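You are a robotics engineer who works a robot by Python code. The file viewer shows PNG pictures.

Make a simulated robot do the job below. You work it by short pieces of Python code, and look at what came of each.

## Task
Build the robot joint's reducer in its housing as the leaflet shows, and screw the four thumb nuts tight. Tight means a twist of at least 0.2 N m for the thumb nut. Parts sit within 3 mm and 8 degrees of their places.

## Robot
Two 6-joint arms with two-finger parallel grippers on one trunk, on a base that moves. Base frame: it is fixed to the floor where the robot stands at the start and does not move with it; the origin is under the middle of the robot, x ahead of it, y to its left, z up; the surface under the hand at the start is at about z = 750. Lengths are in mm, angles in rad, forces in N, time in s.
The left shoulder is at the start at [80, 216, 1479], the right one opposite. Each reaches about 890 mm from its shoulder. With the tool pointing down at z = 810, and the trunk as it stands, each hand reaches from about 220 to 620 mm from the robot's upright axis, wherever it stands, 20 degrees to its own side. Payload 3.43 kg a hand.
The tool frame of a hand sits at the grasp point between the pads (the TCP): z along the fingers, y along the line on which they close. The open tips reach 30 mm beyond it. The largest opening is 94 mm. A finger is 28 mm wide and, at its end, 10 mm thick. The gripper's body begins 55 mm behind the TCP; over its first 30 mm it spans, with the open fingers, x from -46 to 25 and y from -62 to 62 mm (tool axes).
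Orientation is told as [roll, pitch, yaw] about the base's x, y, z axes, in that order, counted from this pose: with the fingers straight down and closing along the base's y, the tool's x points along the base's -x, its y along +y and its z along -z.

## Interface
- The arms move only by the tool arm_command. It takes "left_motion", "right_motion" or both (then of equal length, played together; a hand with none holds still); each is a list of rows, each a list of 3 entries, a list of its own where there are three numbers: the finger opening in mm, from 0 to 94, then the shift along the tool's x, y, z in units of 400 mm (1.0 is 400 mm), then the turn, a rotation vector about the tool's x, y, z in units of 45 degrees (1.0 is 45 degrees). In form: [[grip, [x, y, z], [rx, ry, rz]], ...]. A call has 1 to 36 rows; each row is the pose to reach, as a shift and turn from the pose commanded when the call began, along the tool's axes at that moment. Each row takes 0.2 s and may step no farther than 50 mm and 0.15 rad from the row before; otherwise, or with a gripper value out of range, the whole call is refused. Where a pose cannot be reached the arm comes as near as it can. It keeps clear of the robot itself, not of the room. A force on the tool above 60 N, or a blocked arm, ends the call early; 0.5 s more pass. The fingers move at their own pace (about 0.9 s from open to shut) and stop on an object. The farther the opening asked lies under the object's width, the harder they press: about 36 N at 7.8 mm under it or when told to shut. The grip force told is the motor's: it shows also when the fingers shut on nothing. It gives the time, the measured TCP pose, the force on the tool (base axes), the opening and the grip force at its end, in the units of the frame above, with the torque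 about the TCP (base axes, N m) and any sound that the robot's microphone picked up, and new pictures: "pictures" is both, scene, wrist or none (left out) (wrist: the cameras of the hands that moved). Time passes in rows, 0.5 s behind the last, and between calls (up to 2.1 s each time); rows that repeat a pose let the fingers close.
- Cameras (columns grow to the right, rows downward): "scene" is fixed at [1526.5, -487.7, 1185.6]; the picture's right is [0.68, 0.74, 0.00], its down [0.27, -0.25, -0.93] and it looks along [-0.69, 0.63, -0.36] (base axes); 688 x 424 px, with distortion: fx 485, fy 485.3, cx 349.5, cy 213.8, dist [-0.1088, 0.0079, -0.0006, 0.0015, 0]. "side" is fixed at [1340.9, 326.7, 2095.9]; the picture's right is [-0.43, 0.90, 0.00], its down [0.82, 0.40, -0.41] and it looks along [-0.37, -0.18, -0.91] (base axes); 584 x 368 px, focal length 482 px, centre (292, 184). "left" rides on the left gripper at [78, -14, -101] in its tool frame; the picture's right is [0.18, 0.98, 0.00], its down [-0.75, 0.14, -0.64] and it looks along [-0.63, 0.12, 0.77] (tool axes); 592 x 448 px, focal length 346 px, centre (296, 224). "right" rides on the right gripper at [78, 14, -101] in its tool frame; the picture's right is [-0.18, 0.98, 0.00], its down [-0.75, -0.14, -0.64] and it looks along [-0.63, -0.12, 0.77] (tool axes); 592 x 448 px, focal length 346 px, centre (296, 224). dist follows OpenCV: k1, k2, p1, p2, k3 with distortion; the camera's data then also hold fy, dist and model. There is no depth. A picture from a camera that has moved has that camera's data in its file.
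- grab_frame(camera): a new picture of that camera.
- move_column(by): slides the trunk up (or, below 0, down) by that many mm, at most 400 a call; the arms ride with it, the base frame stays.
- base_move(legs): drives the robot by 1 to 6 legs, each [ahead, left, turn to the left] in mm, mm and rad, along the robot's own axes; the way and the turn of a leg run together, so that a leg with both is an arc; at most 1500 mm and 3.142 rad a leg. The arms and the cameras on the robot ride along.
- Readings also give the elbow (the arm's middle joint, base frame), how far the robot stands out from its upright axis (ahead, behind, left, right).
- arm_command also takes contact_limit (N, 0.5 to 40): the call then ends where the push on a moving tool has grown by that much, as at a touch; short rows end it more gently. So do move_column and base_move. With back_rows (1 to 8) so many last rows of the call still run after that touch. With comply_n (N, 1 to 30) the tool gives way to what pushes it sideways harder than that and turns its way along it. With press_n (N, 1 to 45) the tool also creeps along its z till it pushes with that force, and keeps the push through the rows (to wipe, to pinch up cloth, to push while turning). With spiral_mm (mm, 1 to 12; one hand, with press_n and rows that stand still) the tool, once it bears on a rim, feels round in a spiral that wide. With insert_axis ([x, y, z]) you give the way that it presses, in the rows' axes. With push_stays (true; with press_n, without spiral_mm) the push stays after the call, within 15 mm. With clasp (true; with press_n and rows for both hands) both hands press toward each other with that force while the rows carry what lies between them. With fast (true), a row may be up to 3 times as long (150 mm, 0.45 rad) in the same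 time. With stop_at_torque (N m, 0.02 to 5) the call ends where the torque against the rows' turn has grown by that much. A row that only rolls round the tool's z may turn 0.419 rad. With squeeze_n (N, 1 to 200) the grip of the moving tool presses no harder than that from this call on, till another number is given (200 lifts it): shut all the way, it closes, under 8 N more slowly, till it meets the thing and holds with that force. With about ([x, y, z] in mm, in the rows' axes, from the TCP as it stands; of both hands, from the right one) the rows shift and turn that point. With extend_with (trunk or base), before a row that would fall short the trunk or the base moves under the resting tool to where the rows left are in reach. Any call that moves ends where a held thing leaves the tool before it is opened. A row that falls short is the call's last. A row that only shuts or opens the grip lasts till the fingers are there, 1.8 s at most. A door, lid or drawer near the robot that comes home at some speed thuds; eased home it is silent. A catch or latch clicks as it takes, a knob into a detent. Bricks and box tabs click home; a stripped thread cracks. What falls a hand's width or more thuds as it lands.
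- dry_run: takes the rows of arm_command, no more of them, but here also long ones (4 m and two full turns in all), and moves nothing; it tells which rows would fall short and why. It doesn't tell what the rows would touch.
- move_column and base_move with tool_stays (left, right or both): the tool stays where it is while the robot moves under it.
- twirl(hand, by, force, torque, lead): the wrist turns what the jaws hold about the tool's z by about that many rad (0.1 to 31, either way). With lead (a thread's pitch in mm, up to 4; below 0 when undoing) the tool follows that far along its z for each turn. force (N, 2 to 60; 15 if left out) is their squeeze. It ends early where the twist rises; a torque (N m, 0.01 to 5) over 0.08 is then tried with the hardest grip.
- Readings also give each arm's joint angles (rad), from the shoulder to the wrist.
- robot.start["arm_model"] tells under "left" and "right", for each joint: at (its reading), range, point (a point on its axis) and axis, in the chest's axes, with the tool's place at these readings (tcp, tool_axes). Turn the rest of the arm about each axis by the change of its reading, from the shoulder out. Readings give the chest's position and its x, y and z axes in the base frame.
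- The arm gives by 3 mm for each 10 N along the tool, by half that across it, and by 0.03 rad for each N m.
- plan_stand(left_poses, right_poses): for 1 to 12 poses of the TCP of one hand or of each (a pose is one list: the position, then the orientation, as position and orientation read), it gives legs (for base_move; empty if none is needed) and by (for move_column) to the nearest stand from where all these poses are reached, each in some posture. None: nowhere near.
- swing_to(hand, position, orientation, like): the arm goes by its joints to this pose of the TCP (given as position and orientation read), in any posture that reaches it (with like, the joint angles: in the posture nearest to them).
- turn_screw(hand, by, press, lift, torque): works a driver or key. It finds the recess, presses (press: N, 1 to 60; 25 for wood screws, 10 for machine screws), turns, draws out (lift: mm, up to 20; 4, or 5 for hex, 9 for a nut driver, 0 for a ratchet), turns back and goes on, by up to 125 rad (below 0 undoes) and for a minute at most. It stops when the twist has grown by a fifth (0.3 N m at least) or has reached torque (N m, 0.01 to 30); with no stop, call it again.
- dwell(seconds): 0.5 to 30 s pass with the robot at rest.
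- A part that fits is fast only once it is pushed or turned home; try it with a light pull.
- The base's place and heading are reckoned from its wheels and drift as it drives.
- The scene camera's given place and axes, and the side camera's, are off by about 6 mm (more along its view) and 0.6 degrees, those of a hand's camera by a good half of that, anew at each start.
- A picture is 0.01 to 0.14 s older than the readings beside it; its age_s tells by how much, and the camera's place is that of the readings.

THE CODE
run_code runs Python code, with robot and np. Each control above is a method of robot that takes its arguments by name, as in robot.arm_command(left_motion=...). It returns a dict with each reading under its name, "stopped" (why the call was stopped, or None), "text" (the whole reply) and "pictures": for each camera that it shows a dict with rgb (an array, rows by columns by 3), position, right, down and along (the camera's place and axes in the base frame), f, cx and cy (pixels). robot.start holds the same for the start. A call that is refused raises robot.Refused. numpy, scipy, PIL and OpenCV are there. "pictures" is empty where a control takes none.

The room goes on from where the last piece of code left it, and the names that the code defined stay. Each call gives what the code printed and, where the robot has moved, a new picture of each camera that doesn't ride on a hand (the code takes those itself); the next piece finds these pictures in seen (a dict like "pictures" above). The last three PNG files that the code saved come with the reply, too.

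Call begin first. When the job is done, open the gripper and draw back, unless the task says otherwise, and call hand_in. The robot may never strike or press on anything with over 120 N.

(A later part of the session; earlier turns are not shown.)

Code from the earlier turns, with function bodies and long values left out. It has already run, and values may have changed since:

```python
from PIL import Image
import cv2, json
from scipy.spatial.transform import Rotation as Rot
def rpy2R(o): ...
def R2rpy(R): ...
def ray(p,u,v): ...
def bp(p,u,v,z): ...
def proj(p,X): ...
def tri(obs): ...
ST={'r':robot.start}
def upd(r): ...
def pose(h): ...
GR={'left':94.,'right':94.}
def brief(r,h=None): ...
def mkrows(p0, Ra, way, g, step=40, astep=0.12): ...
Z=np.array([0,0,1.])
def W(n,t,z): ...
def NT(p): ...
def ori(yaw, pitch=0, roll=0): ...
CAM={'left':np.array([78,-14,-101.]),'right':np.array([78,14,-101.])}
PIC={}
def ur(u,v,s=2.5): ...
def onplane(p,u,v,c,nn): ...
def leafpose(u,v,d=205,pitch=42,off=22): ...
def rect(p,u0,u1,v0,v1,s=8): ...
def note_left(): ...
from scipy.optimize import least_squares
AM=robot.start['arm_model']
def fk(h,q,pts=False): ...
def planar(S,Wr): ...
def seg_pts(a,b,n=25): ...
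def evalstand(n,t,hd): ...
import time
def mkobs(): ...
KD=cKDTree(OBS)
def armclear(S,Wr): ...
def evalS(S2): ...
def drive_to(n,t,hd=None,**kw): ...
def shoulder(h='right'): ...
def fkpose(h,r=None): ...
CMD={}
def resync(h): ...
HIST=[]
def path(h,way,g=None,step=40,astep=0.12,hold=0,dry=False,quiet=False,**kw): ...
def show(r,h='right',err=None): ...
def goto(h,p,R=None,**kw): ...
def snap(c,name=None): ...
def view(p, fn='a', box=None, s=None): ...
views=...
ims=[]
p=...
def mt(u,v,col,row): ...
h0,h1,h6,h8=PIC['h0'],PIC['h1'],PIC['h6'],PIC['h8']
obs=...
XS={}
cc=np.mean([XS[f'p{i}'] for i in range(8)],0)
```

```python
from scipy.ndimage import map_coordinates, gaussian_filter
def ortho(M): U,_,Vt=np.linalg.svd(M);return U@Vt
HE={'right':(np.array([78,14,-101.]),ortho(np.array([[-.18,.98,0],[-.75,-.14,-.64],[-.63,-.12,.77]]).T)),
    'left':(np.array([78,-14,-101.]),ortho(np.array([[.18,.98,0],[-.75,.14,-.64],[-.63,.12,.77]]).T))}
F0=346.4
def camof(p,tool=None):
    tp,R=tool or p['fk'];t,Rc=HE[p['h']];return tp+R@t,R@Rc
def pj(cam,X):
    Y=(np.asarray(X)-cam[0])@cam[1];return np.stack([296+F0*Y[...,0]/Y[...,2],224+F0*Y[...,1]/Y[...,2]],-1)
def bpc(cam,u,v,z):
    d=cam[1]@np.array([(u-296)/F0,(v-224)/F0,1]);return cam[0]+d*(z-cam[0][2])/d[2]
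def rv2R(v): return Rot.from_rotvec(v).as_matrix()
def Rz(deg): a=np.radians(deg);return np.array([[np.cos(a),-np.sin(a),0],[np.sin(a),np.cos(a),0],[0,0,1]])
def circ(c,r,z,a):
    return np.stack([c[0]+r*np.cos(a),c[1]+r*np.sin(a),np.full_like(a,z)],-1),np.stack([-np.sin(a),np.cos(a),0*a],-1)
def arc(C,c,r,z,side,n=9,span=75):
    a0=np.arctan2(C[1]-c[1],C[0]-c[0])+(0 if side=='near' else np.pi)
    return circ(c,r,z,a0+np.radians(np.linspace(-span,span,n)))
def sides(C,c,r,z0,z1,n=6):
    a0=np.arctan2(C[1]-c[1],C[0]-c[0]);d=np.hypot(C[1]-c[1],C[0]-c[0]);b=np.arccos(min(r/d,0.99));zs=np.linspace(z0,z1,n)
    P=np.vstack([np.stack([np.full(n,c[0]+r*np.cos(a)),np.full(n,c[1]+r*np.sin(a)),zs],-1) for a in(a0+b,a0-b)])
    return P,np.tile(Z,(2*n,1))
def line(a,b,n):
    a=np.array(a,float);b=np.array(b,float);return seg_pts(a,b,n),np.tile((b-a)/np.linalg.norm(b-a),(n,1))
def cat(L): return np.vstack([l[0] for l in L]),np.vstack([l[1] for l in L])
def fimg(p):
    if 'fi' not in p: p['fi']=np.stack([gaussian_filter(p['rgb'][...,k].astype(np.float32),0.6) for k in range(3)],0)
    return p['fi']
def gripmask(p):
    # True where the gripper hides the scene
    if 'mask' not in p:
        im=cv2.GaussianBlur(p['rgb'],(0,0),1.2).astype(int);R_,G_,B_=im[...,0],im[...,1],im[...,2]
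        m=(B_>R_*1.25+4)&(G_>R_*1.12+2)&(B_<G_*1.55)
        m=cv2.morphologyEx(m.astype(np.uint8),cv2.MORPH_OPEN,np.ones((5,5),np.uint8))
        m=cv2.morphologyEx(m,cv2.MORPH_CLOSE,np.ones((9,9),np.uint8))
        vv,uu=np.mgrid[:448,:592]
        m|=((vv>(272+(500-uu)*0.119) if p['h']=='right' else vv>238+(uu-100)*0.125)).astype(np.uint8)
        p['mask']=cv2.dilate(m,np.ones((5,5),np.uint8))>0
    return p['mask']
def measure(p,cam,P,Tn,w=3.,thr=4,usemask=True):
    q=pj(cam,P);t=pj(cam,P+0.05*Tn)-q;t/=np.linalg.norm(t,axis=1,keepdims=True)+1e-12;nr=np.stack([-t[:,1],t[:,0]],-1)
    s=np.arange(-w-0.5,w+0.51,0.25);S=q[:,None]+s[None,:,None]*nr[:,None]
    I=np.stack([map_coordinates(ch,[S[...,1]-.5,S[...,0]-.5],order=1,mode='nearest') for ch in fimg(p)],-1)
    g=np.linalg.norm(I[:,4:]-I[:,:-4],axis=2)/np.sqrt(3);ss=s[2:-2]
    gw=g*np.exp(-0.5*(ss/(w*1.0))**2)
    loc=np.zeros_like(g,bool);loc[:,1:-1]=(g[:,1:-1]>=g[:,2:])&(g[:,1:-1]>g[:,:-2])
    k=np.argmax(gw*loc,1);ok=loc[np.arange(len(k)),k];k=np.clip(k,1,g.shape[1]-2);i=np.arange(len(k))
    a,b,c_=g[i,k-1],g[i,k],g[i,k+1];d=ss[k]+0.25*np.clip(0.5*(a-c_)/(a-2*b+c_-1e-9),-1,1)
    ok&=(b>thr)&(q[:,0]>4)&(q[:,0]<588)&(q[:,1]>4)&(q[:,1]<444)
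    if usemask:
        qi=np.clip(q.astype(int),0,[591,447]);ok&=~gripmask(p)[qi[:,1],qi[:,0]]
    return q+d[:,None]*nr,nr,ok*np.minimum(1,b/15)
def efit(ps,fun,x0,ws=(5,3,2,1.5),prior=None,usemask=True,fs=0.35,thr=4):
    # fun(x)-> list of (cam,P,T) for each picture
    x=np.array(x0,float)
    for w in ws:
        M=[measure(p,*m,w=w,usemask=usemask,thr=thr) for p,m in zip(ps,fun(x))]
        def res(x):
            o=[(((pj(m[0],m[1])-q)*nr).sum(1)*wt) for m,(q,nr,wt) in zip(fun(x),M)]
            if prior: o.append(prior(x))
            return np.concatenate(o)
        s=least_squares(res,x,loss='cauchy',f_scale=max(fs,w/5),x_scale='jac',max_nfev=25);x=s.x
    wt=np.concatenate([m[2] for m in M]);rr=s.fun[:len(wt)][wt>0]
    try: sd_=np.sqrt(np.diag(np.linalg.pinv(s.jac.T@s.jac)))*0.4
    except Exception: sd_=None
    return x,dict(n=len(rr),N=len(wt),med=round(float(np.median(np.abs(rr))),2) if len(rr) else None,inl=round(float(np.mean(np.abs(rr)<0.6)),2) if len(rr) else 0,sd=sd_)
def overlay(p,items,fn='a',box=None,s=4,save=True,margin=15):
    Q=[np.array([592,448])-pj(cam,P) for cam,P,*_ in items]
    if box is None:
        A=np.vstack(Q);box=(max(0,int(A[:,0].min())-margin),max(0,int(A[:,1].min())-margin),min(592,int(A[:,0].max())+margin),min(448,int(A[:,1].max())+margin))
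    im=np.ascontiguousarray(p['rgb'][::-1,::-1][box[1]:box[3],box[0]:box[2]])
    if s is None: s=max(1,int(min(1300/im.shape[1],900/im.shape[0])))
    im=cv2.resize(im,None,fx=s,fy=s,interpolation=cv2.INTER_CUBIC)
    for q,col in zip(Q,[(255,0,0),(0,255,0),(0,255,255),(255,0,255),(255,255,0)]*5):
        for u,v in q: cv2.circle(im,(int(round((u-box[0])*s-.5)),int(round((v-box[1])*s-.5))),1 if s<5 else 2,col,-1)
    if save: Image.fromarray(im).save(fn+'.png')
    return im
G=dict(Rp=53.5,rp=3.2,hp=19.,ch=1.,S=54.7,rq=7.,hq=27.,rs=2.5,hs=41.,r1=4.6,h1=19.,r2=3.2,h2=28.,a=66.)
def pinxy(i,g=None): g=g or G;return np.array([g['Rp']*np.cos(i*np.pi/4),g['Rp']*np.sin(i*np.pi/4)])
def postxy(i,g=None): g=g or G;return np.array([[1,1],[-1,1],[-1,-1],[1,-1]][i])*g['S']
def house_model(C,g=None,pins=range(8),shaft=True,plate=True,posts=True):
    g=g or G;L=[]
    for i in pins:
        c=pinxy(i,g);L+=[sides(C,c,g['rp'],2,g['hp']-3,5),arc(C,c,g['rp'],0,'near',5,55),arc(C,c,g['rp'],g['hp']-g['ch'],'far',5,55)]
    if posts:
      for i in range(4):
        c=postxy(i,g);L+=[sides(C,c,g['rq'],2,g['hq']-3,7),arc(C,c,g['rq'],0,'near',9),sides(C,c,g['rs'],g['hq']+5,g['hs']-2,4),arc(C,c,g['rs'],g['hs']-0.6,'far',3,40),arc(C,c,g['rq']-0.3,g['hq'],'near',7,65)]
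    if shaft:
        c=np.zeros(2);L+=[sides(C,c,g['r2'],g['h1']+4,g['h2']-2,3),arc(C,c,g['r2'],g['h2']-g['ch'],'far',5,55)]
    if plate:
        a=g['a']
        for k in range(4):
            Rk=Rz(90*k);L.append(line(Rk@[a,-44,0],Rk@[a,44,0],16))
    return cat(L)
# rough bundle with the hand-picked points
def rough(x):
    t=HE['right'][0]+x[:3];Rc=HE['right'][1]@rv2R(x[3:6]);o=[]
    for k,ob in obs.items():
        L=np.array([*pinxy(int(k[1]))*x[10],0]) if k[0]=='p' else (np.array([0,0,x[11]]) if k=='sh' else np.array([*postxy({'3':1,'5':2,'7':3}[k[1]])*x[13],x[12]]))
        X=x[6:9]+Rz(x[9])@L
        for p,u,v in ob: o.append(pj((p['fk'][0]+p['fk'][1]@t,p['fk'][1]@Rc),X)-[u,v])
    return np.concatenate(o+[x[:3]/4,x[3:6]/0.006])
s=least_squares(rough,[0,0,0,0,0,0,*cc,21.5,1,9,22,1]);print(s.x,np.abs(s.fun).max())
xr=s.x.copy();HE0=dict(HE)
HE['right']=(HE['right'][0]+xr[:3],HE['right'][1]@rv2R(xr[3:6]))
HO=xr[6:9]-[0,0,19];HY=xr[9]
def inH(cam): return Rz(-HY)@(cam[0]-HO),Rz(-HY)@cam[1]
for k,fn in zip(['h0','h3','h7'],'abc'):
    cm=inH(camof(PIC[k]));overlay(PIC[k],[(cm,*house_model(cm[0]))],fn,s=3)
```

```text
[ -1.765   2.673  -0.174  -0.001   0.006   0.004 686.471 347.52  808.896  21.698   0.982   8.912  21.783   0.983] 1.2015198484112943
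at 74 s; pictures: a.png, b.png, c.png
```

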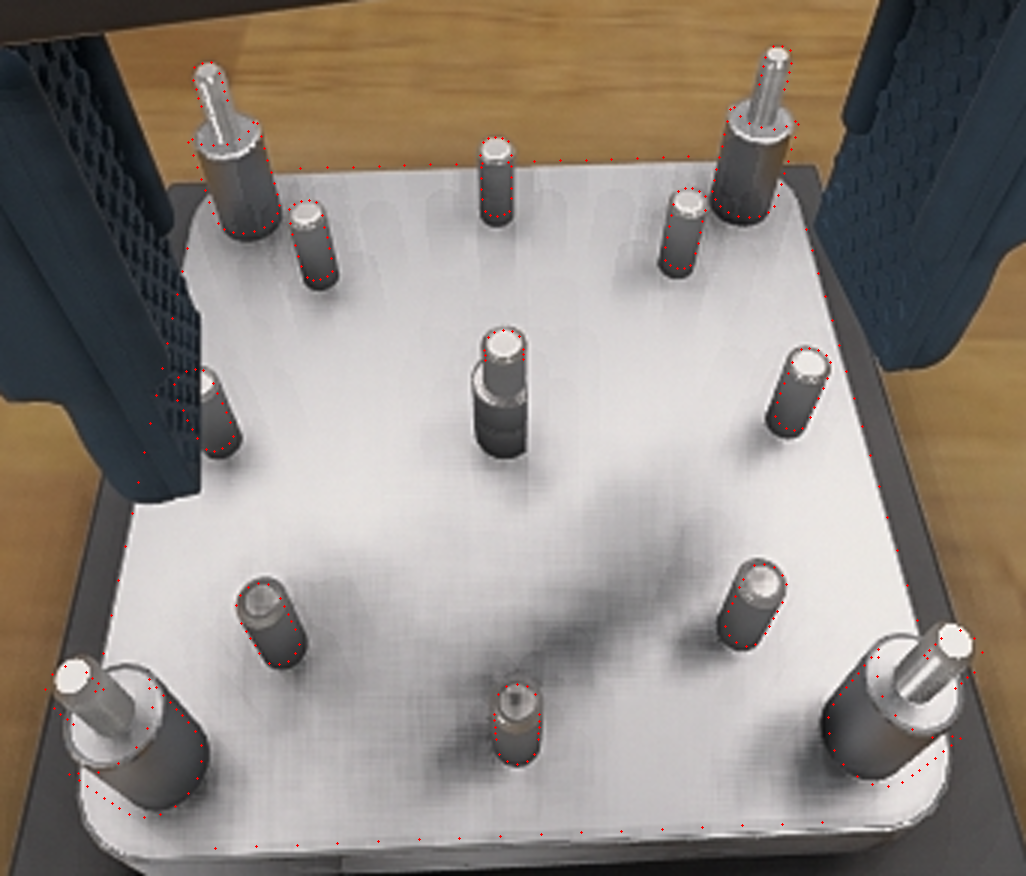

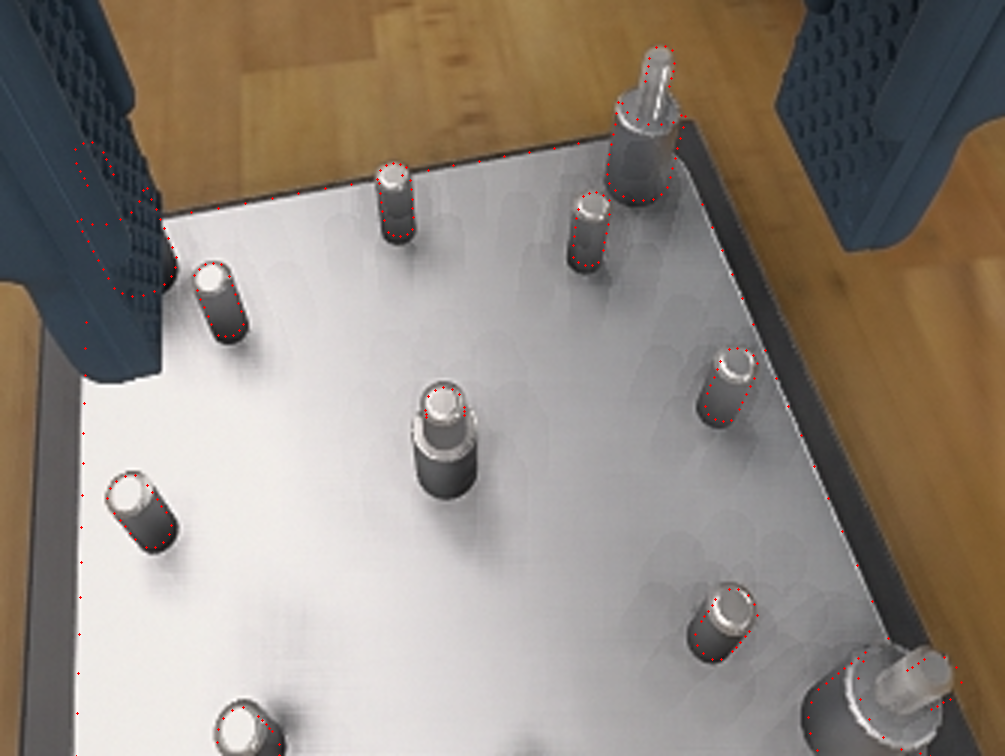

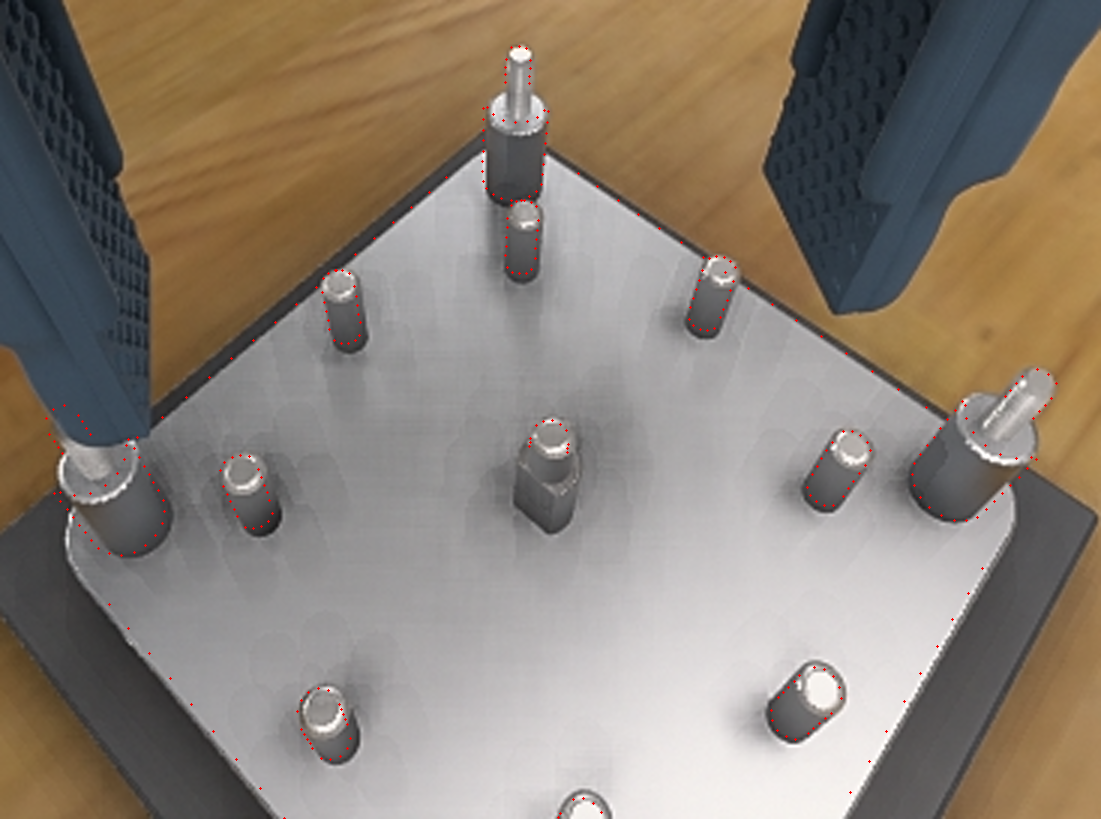

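```python
G.update(Rp=52.5,S=53.8,hp=20.5,hq=28,hs=42.3,h2=29.5,h1=20,r2=3.5);HO=xr[6:9]-[0,0,20.5]
keys=[f'h{i}' for i in range(10)];ps=[PIC[k] for k in keys]
c0=[inH(camof(p)) for p in ps]
def pert(c,x): # small move of the camera, turning about the housing's origin
    R=rv2R(x[3:6]/100);return R@c[0]+x[:3],R@c[1]
gk=['rp','hp','S','rq','hq','rs','hs','r2','h2','a']
t0=time.time()
for it in range(3):
    for j,p in enumerate(ps):
        def fun(x):
            cm=pert(c0[j],x);return [(cm,*house_model(cm[0]))]
        x,info=efit([p],fun,np.zeros(6),ws=(4,2.5,1.5) if it==0 else (2,1.5));c0[j]=pert(c0[j],x)
        if it==2: print(keys[j],info)
    def fun(x):
        g=dict(G);g.update(zip(gk,x));return [(cm,*house_model(cm[0],g)) for cm in c0]
    x,info=efit(ps,fun,[G[k] for k in gk],ws=(3,1.5));G.update(zip(gk,map(float,x)));print({k:round(v,2) for k,v in G.items()},info['med'],time.time()-t0)
overlay(ps[0],[(c0[0],*house_model(c0[0][0]))],'a',s=4)
```

```text
{'Rp': 52.5, 'rp': 3.69, 'hp': 19.71, 'ch': 1.0, 'S': 53.38, 'rq': 6.52, 'hq': 25.6, 'rs': 2.56, 'hs': 42.84, 'r1': 4.6, 'h1': 20, 'r2': 3.24, 'h2': 29.9, 'a': 66.13} 0.34 10.813066005706787
{'Rp': 52.5, 'rp': 3.75, 'hp': 20.17, 'ch': 1.0, 'S': 53.41, 'rq': 6.59, 'hq': 25.62, 'rs': 2.76, 'hs': 42.55, 'r1': 4.6, 'h1': 20, 'r2': 3.71, 'h2': 28.36, 'a': 66.18} 0.2 17.572389125823975
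h0 {'n': 380, 'N': 399, 'med': 0.2, 'inl': 0.9, 'sd': array([0.033, 0.022, 0.077, 0.112, 0.122, 0.051])}
h1 {'n': 377, 'N': 399, 'med': 0.19, 'inl': 0.91, 'sd': array([0.04 , 0.025, 0.1  , 0.136, 0.145, 0.057])}
h2 {'n': 310, 'N': 399, 'med': 0.2, 'inl': 0.86, 'sd': array([0.041, 0.033, 0.107, 0.151, 0.166, 0.062])}
h3 {'n': 251, 'N': 399, 'med': 0.22, 'inl': 0.9, 'sd': array([0.034, 0.043, 0.103, 0.163, 0.19 , 0.08 ])}
h4 {'n': 325, 'N': 399, 'med': 0.16, 'inl': 0.88, 'sd': array([0.039, 0.037, 0.116, 0.159, 0.173, 0.066])}
h5 {'n': 312, 'N': 399, 'med': 0.18, 'inl': 0.89, 'sd': array([0.044, 0.033, 0.108, 0.148, 0.175, 0.063])}
h6 {'n': 345, 'N': 399, 'med': 0.21, 'inl': 0.9, 'sd': array([0.027, 0.041, 0.096, 0.147, 0.144, 0.048])}
h7 {'n': 303, 'N': 399, 'med': 0.19, 'inl': 0.87, 'sd': array([0.034, 0.04 , 0.096, 0.174, 0.146, 0.074])}
h8 {'n': 267, 'N': 399, 'med': 0.2, 'inl': 0.87, 'sd': array([0.044, 0.039, 0.11 , 0.173, 0.174, 0.088])}
h9 {'n': 327, 'N': 399, 'med': 0.19, 'inl': 0.9, 'sd': array([0.037, 0.057, 0.154, 0.202, 0.184, 0.076])}
{'Rp': 52.5, 'rp': 3.77, 'hp': 20.37, 'ch': 1.0, 'S': 53.44, 'rq': 6.6, 'hq': 25.54, 'rs': 2.78, 'hs': 42.44, 'r1': 4.6, 'h1': 20, 'r2': 3.77, 'h2': 28.26, 'a': 66.2} 0.19 23.767422676086426
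at 74 s; pictures: a.png
```

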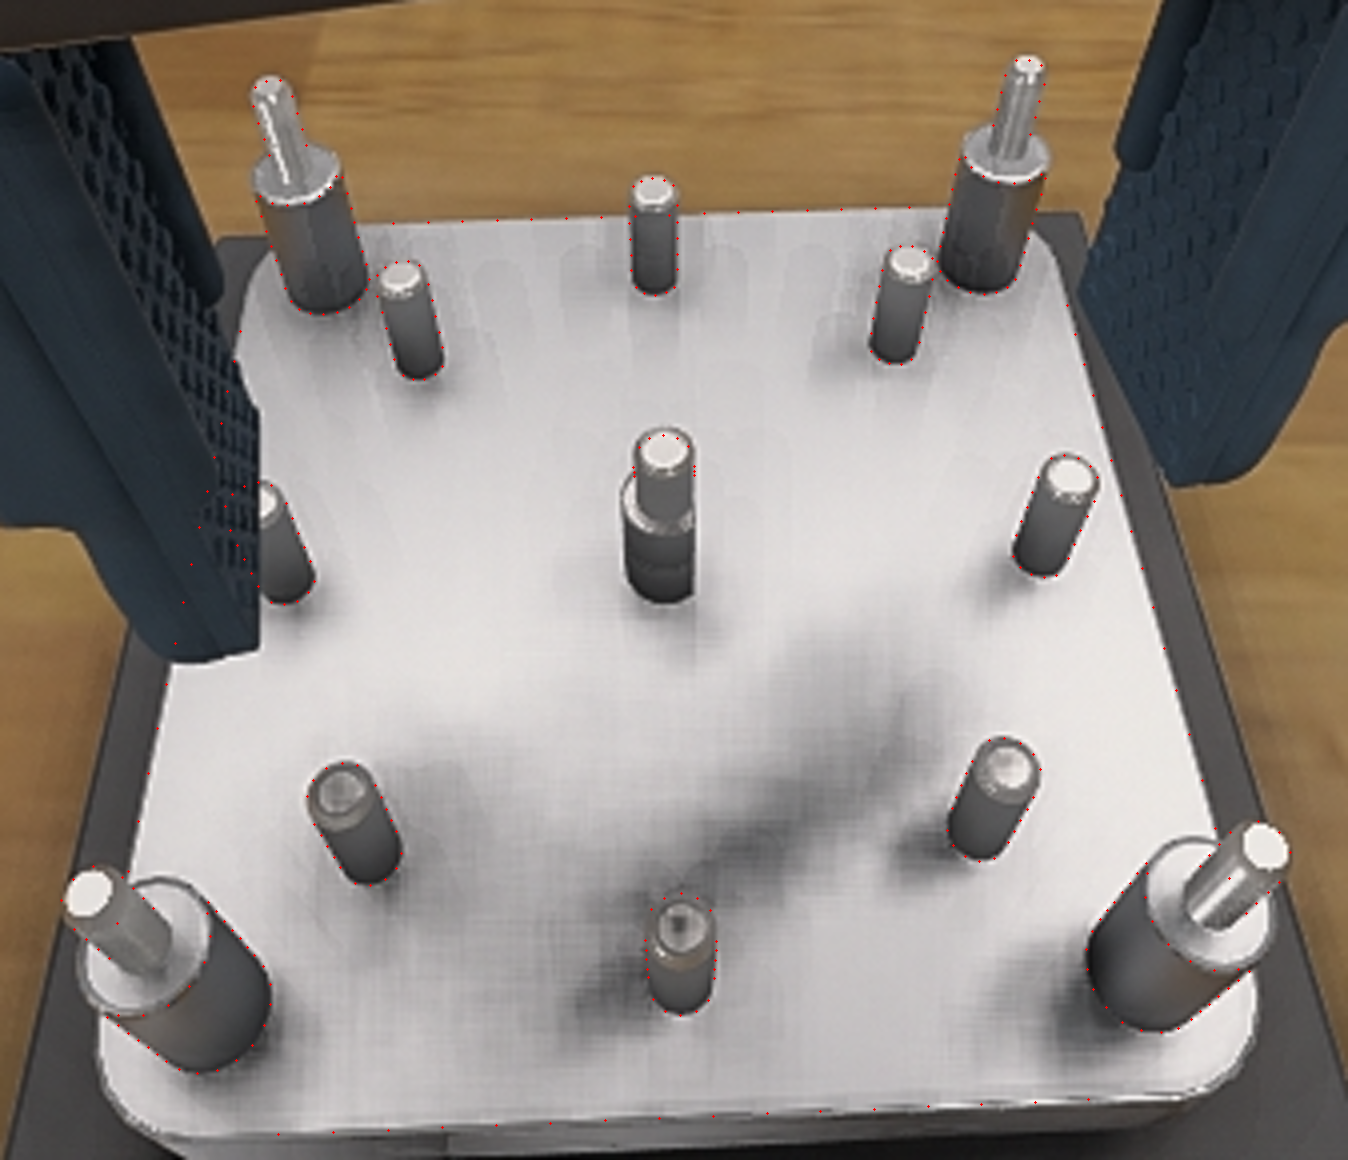

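```python
for it in range(3):
    for j,p in enumerate(ps):
        def fun(x):
            cm=pert(c0[j],x);return [(cm,*house_model(cm[0]))]
        x,info=efit([p],fun,np.zeros(6),ws=(1.5,));c0[j]=pert(c0[j],x)
    def fun(x):
        g=dict(G);g.update(zip(gk,x));return [(cm,*house_model(cm[0],g)) for cm in c0]
    x,info=efit(ps,fun,[G[k] for k in gk],ws=(1.5,));G.update(zip(gk,map(float,x)))
print({k:round(v,2) for k,v in G.items()},info['med'])
SOL={}
for src in ['cmd','fk','tcp']:
    def he(x,raw=False):
        t=HE0['right'][0]+x[:3];Rc=HE0['right'][1]@rv2R(x[3:6]);RH=rv2R([x[11],x[12],0])@Rz(x[9]);o=[]
        for p,cm in zip(ps,c0):
            C=x[6:9]+RH@cm[0]*x[10];Rw=RH@cm[1];Rt=Rw@Rc.T;tp=C-Rt@t
            e=tp+Rt@[0,0,60]-(p[src][0]+p[src][1]@[0,0,60]);a=Rot.from_matrix(Rt@p[src][1].T).as_rotvec()
            o.append(np.r_[e,a*200])
        o=np.array(o)
        return o if raw else np.r_[o.ravel(),x[:3]/8,x[3:6]/0.02,x[11:13]/0.01]
    s=least_squares(he,[0,0,0,0,0,0,*HO,HY,1,0,0]);SOL[src]=s.x
    print(src,s.x.round(4),'rms',he(s.x,True).std(0).round(2))
    if src!='tcp': print(he(s.x,True).round(2))
```

```text
{'Rp': 52.5, 'rp': 3.77, 'hp': 20.56, 'ch': 1.0, 'S': 53.47, 'rq': 6.61, 'hq': 25.5, 'rs': 2.79, 'hs': 42.39, 'r1': 4.6, 'h1': 20, 'r2': 3.74, 'h2': 28.01, 'a': 66.22} 0.19
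cmd [  2.057   4.788  -0.246  -0.004   0.003   0.004 686.434 346.887 777.96   21.553   1.058  -0.002   0.001] rms [0.64 0.6  0.74 0.24 0.34 0.42]
[[ 0.22 -0.53  1.86 -0.01 -0.42  0.27]
 [-0.58 -0.4  -0.65 -0.19 -0.43  0.3 ]
 [ 1.15  0.83 -0.21  0.06  0.43 -0.22]
 [-0.03 -0.23 -0.02  0.13 -0.24 -0.22]
 [-0.7   0.6  -0.22  0.22  0.15  0.57]
 [ 0.24 -0.04 -0.4  -0.26  0.57 -0.57]
 [ 0.7   0.4  -0.66  0.39 -0.04 -0.2 ]
 [-1.16  0.84 -0.43 -0.5  -0.01 -0.58]
 [-0.03 -0.54 -0.09 -0.02  0.37  0.7 ]
 [ 0.18 -0.94  0.82  0.15 -0.28 -0.1 ]]
fk [  0.896   3.475   0.128  -0.003   0.006   0.001 686.915 348.055 781.957  21.918   1.04   -0.001   0.002] rms [0.25 0.3  0.21 0.16 0.27 0.2 ]
[[ 0.02 -0.01  0.26  0.04  0.31  0.26]
 [ 0.49  0.46  0.37  0.07  0.15  0.17]
 [-0.42 -0.16 -0.34 -0.16  0.24 -0.08]
 [-0.15  0.17 -0.15  0.02 -0.57  0.25]
 [ 0.17  0.4  -0.16 -0.16  0.05  0.1 ]
 [ 0.28 -0.67 -0.17  0.06 -0.   -0.17]
 [ 0.06  0.09  0.1   0.18 -0.11 -0.13]
 [-0.19 -0.06  0.07 -0.02 -0.37 -0.42]
 [-0.06 -0.17 -0.08 -0.22  0.28  0.1 ]
 [-0.19 -0.05  0.1   0.33 -0.12 -0.06]]
tcp [  1.956   3.71   -0.387  -0.004   0.006   0.002 685.452 347.907 781.652  21.882   1.05   -0.001   0.001] rms [0.48 0.21 0.47 0.29 0.41 0.24]
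at 74 s; pictures: none, as the robot has not moved
```

```python
k=55/52.5
G={a:b*k for a,b in G.items()};c0=[(c[0]*k,c[1]) for c in c0]
def he_solve(ps,c0,x0,fixscale=None,src='fk'):
    def he(x,raw=False):
        sc_=fixscale or x[10]
        t=HE0['right'][0]+x[:3];Rc=HE0['right'][1]@rv2R(x[3:6]);RH=rv2R([x[11],x[12],0])@Rz(x[9]);o=[]
        for p,cm in zip(ps,c0):
            C=x[6:9]+RH@cm[0]*sc_;Rw=RH@cm[1];Rt=Rw@Rc.T;tp=C-Rt@t
            e=tp+Rt@[0,0,60]-(p[src][0]+p[src][1]@[0,0,60]);a=Rot.from_matrix(Rt@p[src][1].T).as_rotvec()
            o.append(np.r_[e,a*200])
        o=np.array(o)
        return o if raw else np.r_[o.ravel(),x[:3]/12,x[3:6]/0.03,x[11:13]/0.01,(x[10]-1)*.01]
    s=least_squares(he,x0);return s.x,he(s.x,True)
x0=SOL['fk'].copy();x0[10]=1
xh,e=he_solve(ps,c0,x0,1.0);print(xh,e.std(0))
def setHE(xh):
    global HO,HY
    HE['right']=(HE0['right'][0]+xh[:3],HE0['right'][1]@rv2R(xh[3:6]));HO=xh[6:9].copy();HY=xh[9]
setHE(xh)
def fit_house(p,model=house_model,ws=(4,2.5,1.5),c=None):
    c=c or inH(camof(p))
    def fun(x):
        cm=pert(c,x);return [(cm,*model(cm[0]))]
    x,info=efit([p],fun,np.zeros(6),ws=ws,prior=lambda x:np.r_[x[:3]*.2,x[3:]*.5]);return pert(c,x),info
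for i,(n,t,z,y,pt) in enumerate([(700,108,930,30,0),(790,108,930,30,0),(750,160,930,30,0),(750,60,930,30,0),(760,110,1000,30,0),(790,115,900,30,-20),(720,115,890,30,15)]):
    goto('right',W(n,t,z),ori(y,pt),hold=2,quiet=True)
    p=snap('right',f'h{i+10}');cm,info=fit_house(p);print(info['n'],info['med'],info['inl']);ps.append(p);c0.append(cm)
xh2,e=he_solve(ps,c0,xh);print(xh2,e.std(0));print(e.round(2))
xh3,e=he_solve(ps,c0,xh,1.0);print(xh3,e.std(0))
```

```text
[  1.477   3.456   0.257  -0.003   0.008  -0.    686.952 348.141 780.4    22.023   1.     -0.001   0.002] [0.241 0.302 0.252 0.159 0.274 0.203]
393 0.2 0.86
227 0.17 0.93
317 0.17 0.94
305 0.19 0.91
259 0.17 0.92
358 0.19 0.92
380 0.21 0.91
[  2.343   4.185  -4.242  -0.003   0.004   0.004 686.876 348.119 782.115  21.719   1.015  -0.      0.001] [0.542 0.522 0.691 0.26  0.235 0.218]
[[-0.52 -0.29  0.08  0.03  0.26  0.26]
 [-0.08  0.18  1.01  0.06  0.1   0.17]
 [-0.88 -0.29 -0.12 -0.16  0.22 -0.08]
 [-0.54  0.24  0.07  0.04 -0.59  0.25]
 [-0.35  0.31  0.92 -0.17  0.02  0.1 ]
 [ 0.02 -1.06  0.04  0.06 -0.07 -0.17]
 [ 0.   -0.21  0.31  0.2  -0.18 -0.13]
 [-0.21 -0.19  0.28  0.02 -0.43 -0.42]
 [-0.12 -0.16  0.13 -0.18  0.24  0.1 ]
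 [-0.28 -0.39  1.43  0.36 -0.19 -0.06]
 [ 0.2  -0.27 -0.91  0.06  0.09  0.15]
 [-0.3   1.41 -1.03  0.62 -0.01  0.14]
 [ 1.55  0.79 -0.11 -0.48  0.16 -0.24]
 [ 0.81 -0.24 -0.36  0.4   0.04  0.17]
 [ 0.07 -0.27 -0.25 -0.19 -0.32 -0.12]
 [ 0.24  0.19 -0.13 -0.11 -0.04 -0.41]
 [ 0.39  0.26 -1.37 -0.25  0.17  0.28]]
[  1.127   3.903  -1.036  -0.003   0.004   0.004 686.752 347.976 782.375  21.711   1.     -0.      0.001] [0.639 0.46  0.899 0.261 0.235 0.218]
at 83 s; pictures: scene, side
```

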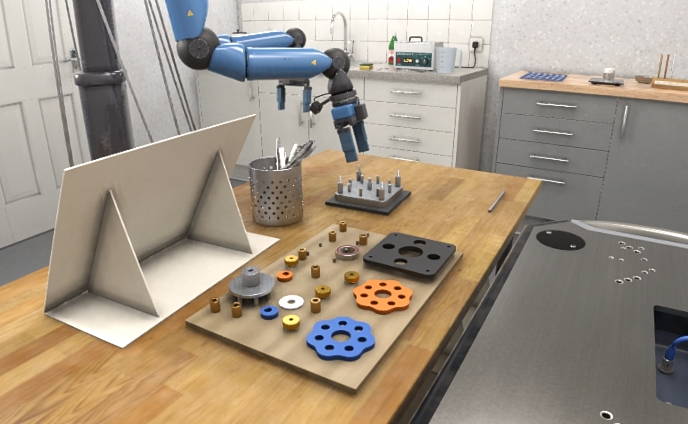

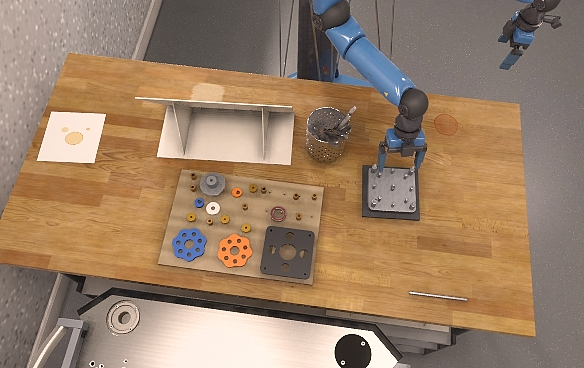

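```python
for p,ee in zip(ps,e):
    r=p['r'];print(r['chest position'],r['chest axes'][2],r['chest axes'][0][0],r['right_joint angles'],(p['tcp'][0]-p['fk'][0]).round(1),(p['cmd'][0]-p['fk'][0]).round(1),ee[:3].round(1))
```

```text
[215.2, -5.0, 1496.8] [0.0, 0.0001, 1.0] 0.3958 [0.164, 0.216, 0.0, 1.208, -0.003, -1.422, 0.475] [-1.  -0.4  0.7] [-0.6 -1.2 -3. ] [-0.5 -0.3  0.8]
[215.5, -4.7, 1496.8] [0.0002, 0.0002, 1.0] 0.3958 [0.162, 0.19, 0.0, 1.361, -0.003, -1.55, 0.476] [-0.6  0.1  2.4] [ 0.5 -0.9  0.3] [-0.   0.2  1.1]
[215.4, -4.8, 1496.8] [0.0001, 0.0002, 1.0] 0.3958 [0.185, 0.213, 0.0, 1.271, 0.002, -1.484, 1.414] [-1.5 -0.3  1.1] [-2.7 -2.6 -1.2] [-0.9 -0.2  0.3]
[215.4, -4.8, 1496.8] [0.0001, 0.0002, 1.0] 0.3958 [0.18, 0.213, 0.0, 1.271, 0.003, -1.485, 2.206] [-1.8 -0.2  0.4] [-1.5 -0.8 -1.2] [-0.5  0.3  0.5]
[215.4, -4.7, 1496.8] [0.0001, 0.0002, 1.0] 0.3958 [0.176, 0.195, 0.0, 1.419, 0.002, -1.613, 1.333] [-1.3  0.2  1.2] [-0.3 -1.7 -0.3] [-0.4  0.3  0.7]
[215.3, -4.8, 1496.8] [0.0001, 0.0001, 1.0] 0.3958 [0.176, 0.215, 0.0, 1.267, 0.002, -1.484, -0.321] [-2.  -0.8  1.2] [-0.4 -2.2 -0.8] [-0.  -1.   0.4]
[215.5, -4.7, 1496.8] [0.0002, 0.0002, 1.0] 0.3958 [0.178, 0.211, 0.0, 1.271, 0.002, -1.48, -1.11] [-2.2 -0.   1.4] [-0.9 -1.3 -0.3] [-0.  -0.2  0.7]
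[215.4, -4.8, 1496.8] [0.0001, 0.0002, 1.0] 0.3958 [0.175, 0.213, 0.0, 1.269, 0.002, -1.484, -1.892] [-1.4  0.   1. ] [ 0.4 -1.7 -0.6] [-0.2 -0.2  0.7]
[215.4, -4.7, 1496.8] [0.0001, 0.0002, 1.0] 0.3958 [0.18, 0.209, 0.0, 1.276, 0.003, -1.484, -2.599] [-2.6 -0.7  0. ] [-0.9 -0.2 -1.1] [-0.1 -0.2  0.5]
[215.4, -4.7, 1496.8] [0.0001, 0.0002, 1.0] 0.3958 [0.178, 0.19, 0.0, 1.459, 0.0, -1.648, -1.11] [-1.4  0.2  1.4] [-0.6 -0.2 -0.9] [-0.3 -0.4  1.1]
[214.8, -4.8, 1498.7] [0.0007, 0.0006, 1.0] 0.3958 [0.096, 0.079, 0.0, 1.597, 0.002, -1.672, 0.548] [ 0.7  0.  -0.8] [ 1.4  0.1 -1.7] [ 0.9  0.  -1.3]
[215.0, -6.6, 1498.7] [-0.0002, 0.0, 1.0] 0.3958 [0.229, 0.283, 0.0, 1.333, 0.002, -1.613, 0.414] [-1.8  1.6 -1.5] [ 1.3  0.7 -3.8] [-0.9  1.2 -1.4]
[214.2, -5.8, 1497.9] [0.0007, -0.0002, 1.0] 0.3959 [0.087, 0.291, 0.0, 1.312, 0.002, -1.599, 0.555] [ 2.2 -0.4  0.6] [ 1.8 -0.1  0.4] [ 1.8  0.1 -0.4]
[214.3, -5.1, 1498.2] [0.0002, 0.0004, 1.0] 0.3957 [0.267, 0.115, 0.0, 1.553, 0.003, -1.665, 0.377] [-0.7  0.1 -1.1] [ 1.6 -3.2 -1.4] [ 0.6  0.4 -0.7]
[214.2, -5.4, 1498.2] [0.0001, 0.0002, 1.0] 0.3958 [0.187, 0.232, 0.0, 1.628, 0.002, -1.855, 0.456] [-0.7 -0.3 -0.2] [ 0.5 -1.5 -4.3] [-0.1 -0.3 -1.7]
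[214.1, -5.6, 1498.2] [0.0, 0.0001, 1.0] 0.3958 [0.272, 0.586, 0.0, 0.709, 0.124, -1.621, 0.354] [1.4 1.2 0.6] [ 0.6 -1.3 -2.2] [ 0.2  0.2 -0.1]
[214.7, -5.0, 1498.2] [0.0004, 0.0005, 1.0] 0.3958 [0.044, 0.021, 0.0, 1.522, -0.152, -1.323, 0.621] [-1.5 -0.4 -0.6] [-0.  -0.6 -3. ] [ 0.5  0.1 -1.2]
at 83 s; pictures: none, as the robot has not moved
```

```python
print([p['r']['trunk travel left (down, up)'][1] for p in ps]);print([p['r']['robot x, y, heading'] for p in ps][::4])
CH={'p':np.array([214.8,-5.2,1497.6]),'R':Rz(np.degrees(np.arccos(0.3958)))}
def fkpose(h,r=None):
    r=r or ST['r'];p,R=fk(h,r[h+'_joint angles'])
    c=CH['p'].copy()
    if abs(r['chest position'][2]-c[2])>4.5:
        print('chest height changed',r['chest position'][2],c[2]);CH['p'][2]=c[2]=r['chest position'][2]
    return c+CH['R']@p,ortho(CH['R']@R)
for p in ps: p['fk']=fkpose('right',p['r'])
xh2,e=he_solve(ps,c0,xh);print(xh2,e.std(0));print(e.round(2))
xh3,e=he_solve(ps,c0,xh,1.0);print(xh3,e.std(0))
```

```text
[10.0, 10.0, 10.0, 10.0, 10.0, 10.0, 10.0, 10.0, 10.0, 10.0, 10.0, 10.0, 10.0, 10.0, 10.0, 10.0, 10.0]
[[212.2, -4.2, 1.161], [212.2, -4.2, 1.161], [212.2, -4.2, 1.161], [212.2, -4.3, 1.161], [212.2, -4.2, 1.161]]
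[  1.979   3.799  -1.22   -0.003   0.005   0.003 686.563 347.922 781.368  21.818   1.007  -0.      0.002] [0.314 0.286 0.336 0.266 0.243 0.218]
[[-0.07 -0.07 -0.01  0.04  0.25  0.27]
 [ 0.55  0.63  0.43  0.03  0.13  0.17]
 [-0.25 -0.2  -0.47 -0.23  0.23 -0.08]
 [-0.05  0.08 -0.27 -0.05 -0.54  0.25]
 [ 0.3   0.5   0.24 -0.23  0.04  0.1 ]
 [ 0.23 -0.53 -0.25  0.09 -0.04 -0.17]
 [ 0.09  0.24 -0.06  0.21 -0.09 -0.12]
 [-0.24 -0.07 -0.06  0.   -0.33 -0.42]
 [-0.07 -0.16 -0.21 -0.23  0.34  0.1 ]
 [-0.21  0.08  0.6   0.36 -0.12 -0.06]
 [ 0.23 -0.09 -0.14 -0.04  0.22  0.15]
 [-0.29  0.05  0.3   0.64 -0.06  0.14]
 [ 0.64 -0.07  0.11 -0.42  0.28 -0.26]
 [ 0.14  0.14  0.13  0.34  0.08  0.19]
 [-0.64 -0.52 -0.24 -0.2  -0.31 -0.12]
 [-0.15  0.04  0.55 -0.21 -0.11 -0.39]
 [-0.21 -0.06 -0.64 -0.25  0.29  0.3 ]]
[  1.454   3.679   0.165  -0.003   0.005   0.003 686.51  347.86  781.481  21.815   1.     -0.      0.002] [0.372 0.32  0.353 0.265 0.243 0.218]
at 83 s; pictures: none, as the robot has not moved
```

```python
xh=xh3;setHE(xh)
def chestp(r=None):
    r=r or ST['r'];return np.array([CH['p'][0],CH['p'][1],1507.6-r['trunk travel left (down, up)'][1]])
def fkpose(h,r=None):
    r=r or ST['r'];p,R=fk(h,r[h+'_joint angles'])
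    return chestp(r)+CH['R']@p,ortho(CH['R']@R)
def ik(h,p,R,cz=None,q0=None):
    c=chestp().copy()
    if cz: c[2]=cz
    pl=CH['R'].T@(np.array(p)-c);Rl=CH['R'].T@R
    q0=np.array(q0 if q0 is not None else ST['r'][h+'_joint angles']);idx=[0,1,3,4,5,6]
    def full(x): q=np.zeros(7);q[idx]=x;return q
    def res(x):
        a,b=fk(h,full(x));return np.r_[a-pl,300*Rot.from_matrix(ortho(b)@Rl.T).as_rotvec()]
    rg=np.array(AM[h]['range'])[idx]
    s=least_squares(res,np.clip(q0[idx],rg[:,0]+1e-3,rg[:,1]-1e-3),bounds=(rg[:,0],rg[:,1]),max_nfev=40,xtol=1e-5,ftol=1e-5)
    q=full(s.x);P=c+fk(h,q,True)[2]@CH['R'].T
    return q,P,np.linalg.norm(s.fun)
def clearance(h,p,R,cz=None,q0=None):
    q,P,e=ik(h,p,R,cz,q0)
    def d(A,rad): return KD.query(np.array([NT(a) for a in A]))[0].min()-rad
    out=dict(upper=d(seg_pts(P[1],P[3]),50),fore=d(np.vstack([seg_pts(P[3],P[4],8),seg_pts(P[4],P[5])]),40),wrist=d(seg_pts(P[5],P[6],4),45),
      hand=d([p+R@[x,y,z] for x in(-46,25) for y in(-62,0,62) for z in(-110,-55,0,30)],0),cam=d([p+R@[85,14*(1 if h=='right' else -1),-110]],35))
    return round(e,1),{k:round(v) for k,v in out.items()},q
def check(h,way,cz=None,n=4,verbose=True):
    pp,Rp=CMD[h];q=None;worst=(999,None);me=0
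    for p,R in way:
        R=Rp if R is None else R;rv=Rot.from_matrix(Rp.T@R).as_rotvec()
        for i in range(1,n+1):
            e,c,q=clearance(h,pp+(p-pp)*i/n,Rp@rv2R(rv*i/n),cz,q);me=max(me,e)
            if min(c.values())<worst[0]: worst=(min(c.values()),c)
        pp,Rp=p,R
    if verbose: print('ikerr',me,'worst',worst[1],'q',q.round(2))
    return me,worst[0]
def safe(h,way,mincl=15,**kw):
    me,cl=check(h,way,verbose=False)
    if me>1 or cl<mincl:
        check(h,way);raise RuntimeError('unsafe')
    return path(h,way,**kw)
safe('right',[(W(800,60,950),ori(20)),(W(930,-150,930),ori(20))],hold=2)
p=snap('right','t0');view(p,'a',s=2.5)
safe('right',[(W(900,-330,930),ori(0,8))],hold=2)
p=snap('right','t1');view(p,'b',s=2.5)
```

```text
right NT [ 928.8 -152.2  931.6] rpy [ 0.1 -0.4 20.3] err [-1.2 -2.2  1.6] F [ 0.2 -0.3 -0.1] Tq [0.02, 0.0, -0.01] w 94.1 g 0.0 chest 1498.2 {}
right NT [ 901.8 -327.9  929.7] rpy [ 0.1 -8.   0.2] err [ 1.8  2.1 -0.3] F [ 0.2 -0.6  0.1] Tq [0.02, 0.0, -0.04] w 94.1 g 0.0 chest 1498.2 {}
at 88 s; pictures: scene, side, a.png, b.png
```

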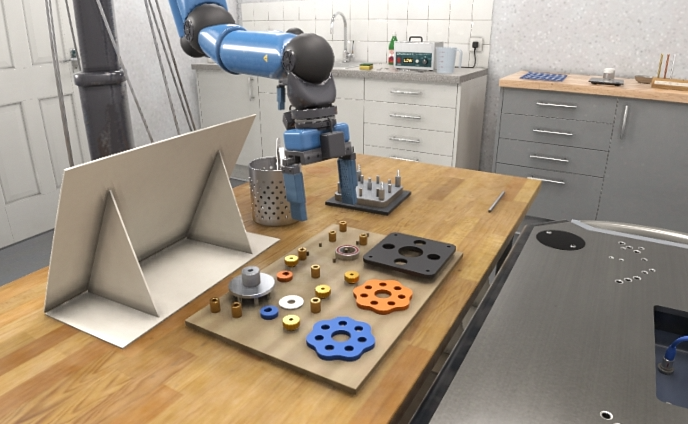

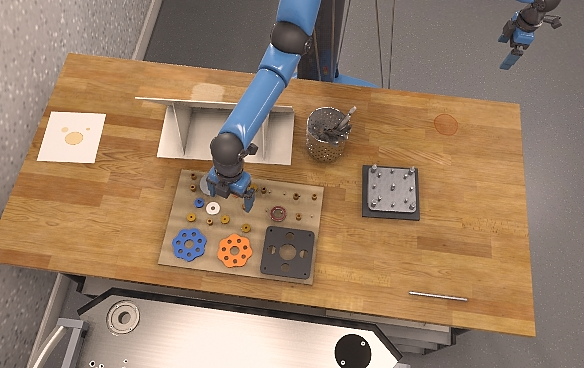

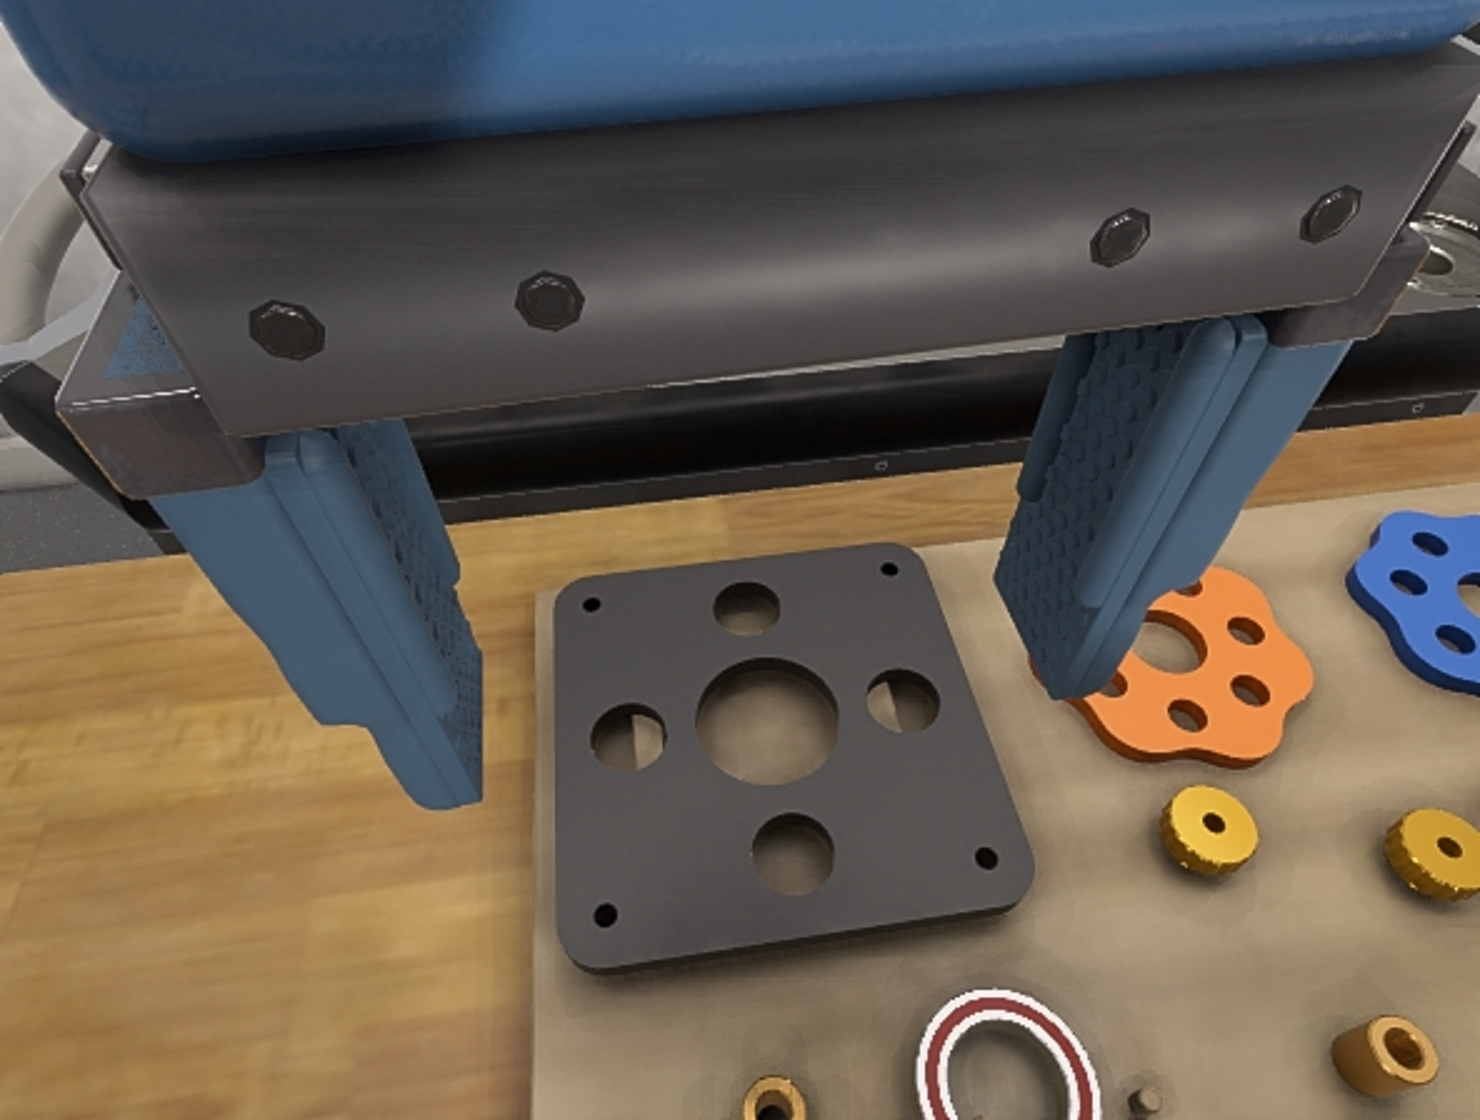

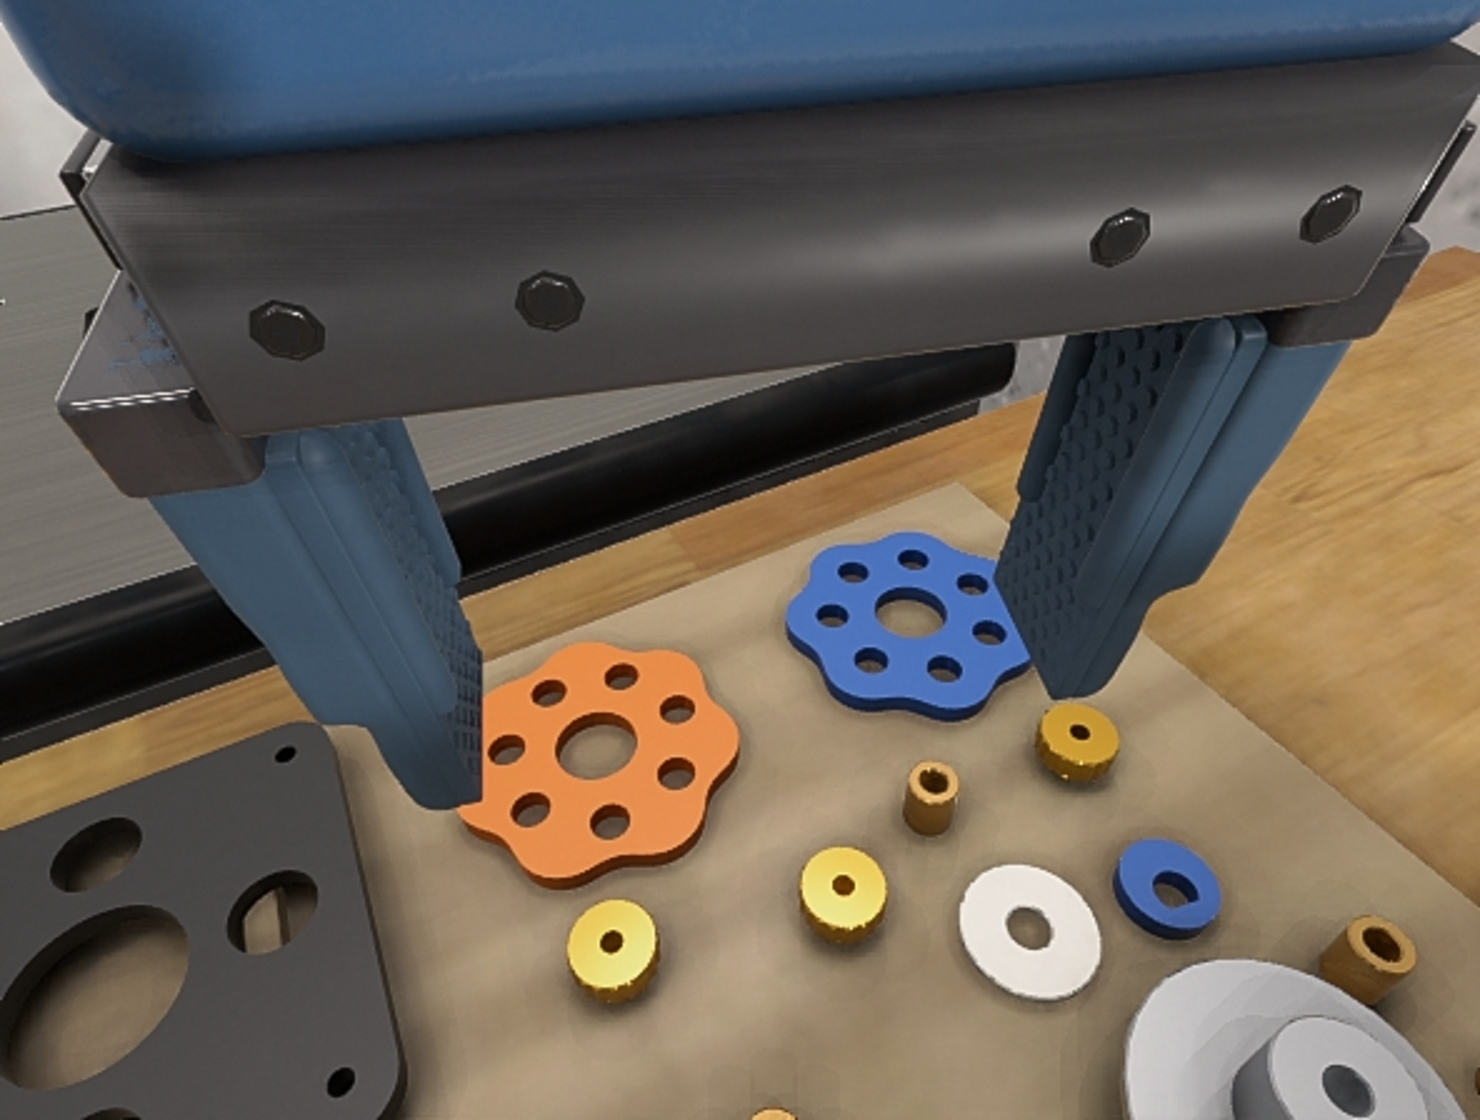

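```python
safe('right',[(W(860,-390,930),ori(-60,0))],hold=2)
p=snap('right','t2');view(p,'a',s=2)
safe('right',[(W(860,-370,930),ori(-150,0))],hold=2)
p=snap('right','t3');view(p,'b',s=2)
safe('right',[(W(860,-200,930),ori(-150,0))],hold=2)
p=snap('right','t4');view(p,'c',s=2)
```

```text
right NT [ 859.9 -389.9  932.3] rpy [  0.2  -0.1 -60.1] err [-0.1  0.1  2.3] F [-0.1 -0.3  0.1] Tq [0.02, 0.0, -0.02] w 94.1 g 0.2 chest 1498.2 {}
right NT [ 860.3 -369.6  931.3] rpy [  -0.2   -0.  -150. ] err [0.3 0.4 1.3] F [0.  0.1 0.2] Tq [0.06, 0.0, -0.01] w 94.1 g 0.0 chest 1498.2 {}
right NT [ 862.9 -200.5  932.4] rpy [  -0.1    0.2 -150. ] err [ 2.9 -0.5  2.4] F [-0.   0.  -0.4] Tq [0.03, -0.02, -0.01] w 94.1 g 0.1 chest 1498.3 {}
at 95 s; pictures: scene, side, a.png, b.png, c.png
```

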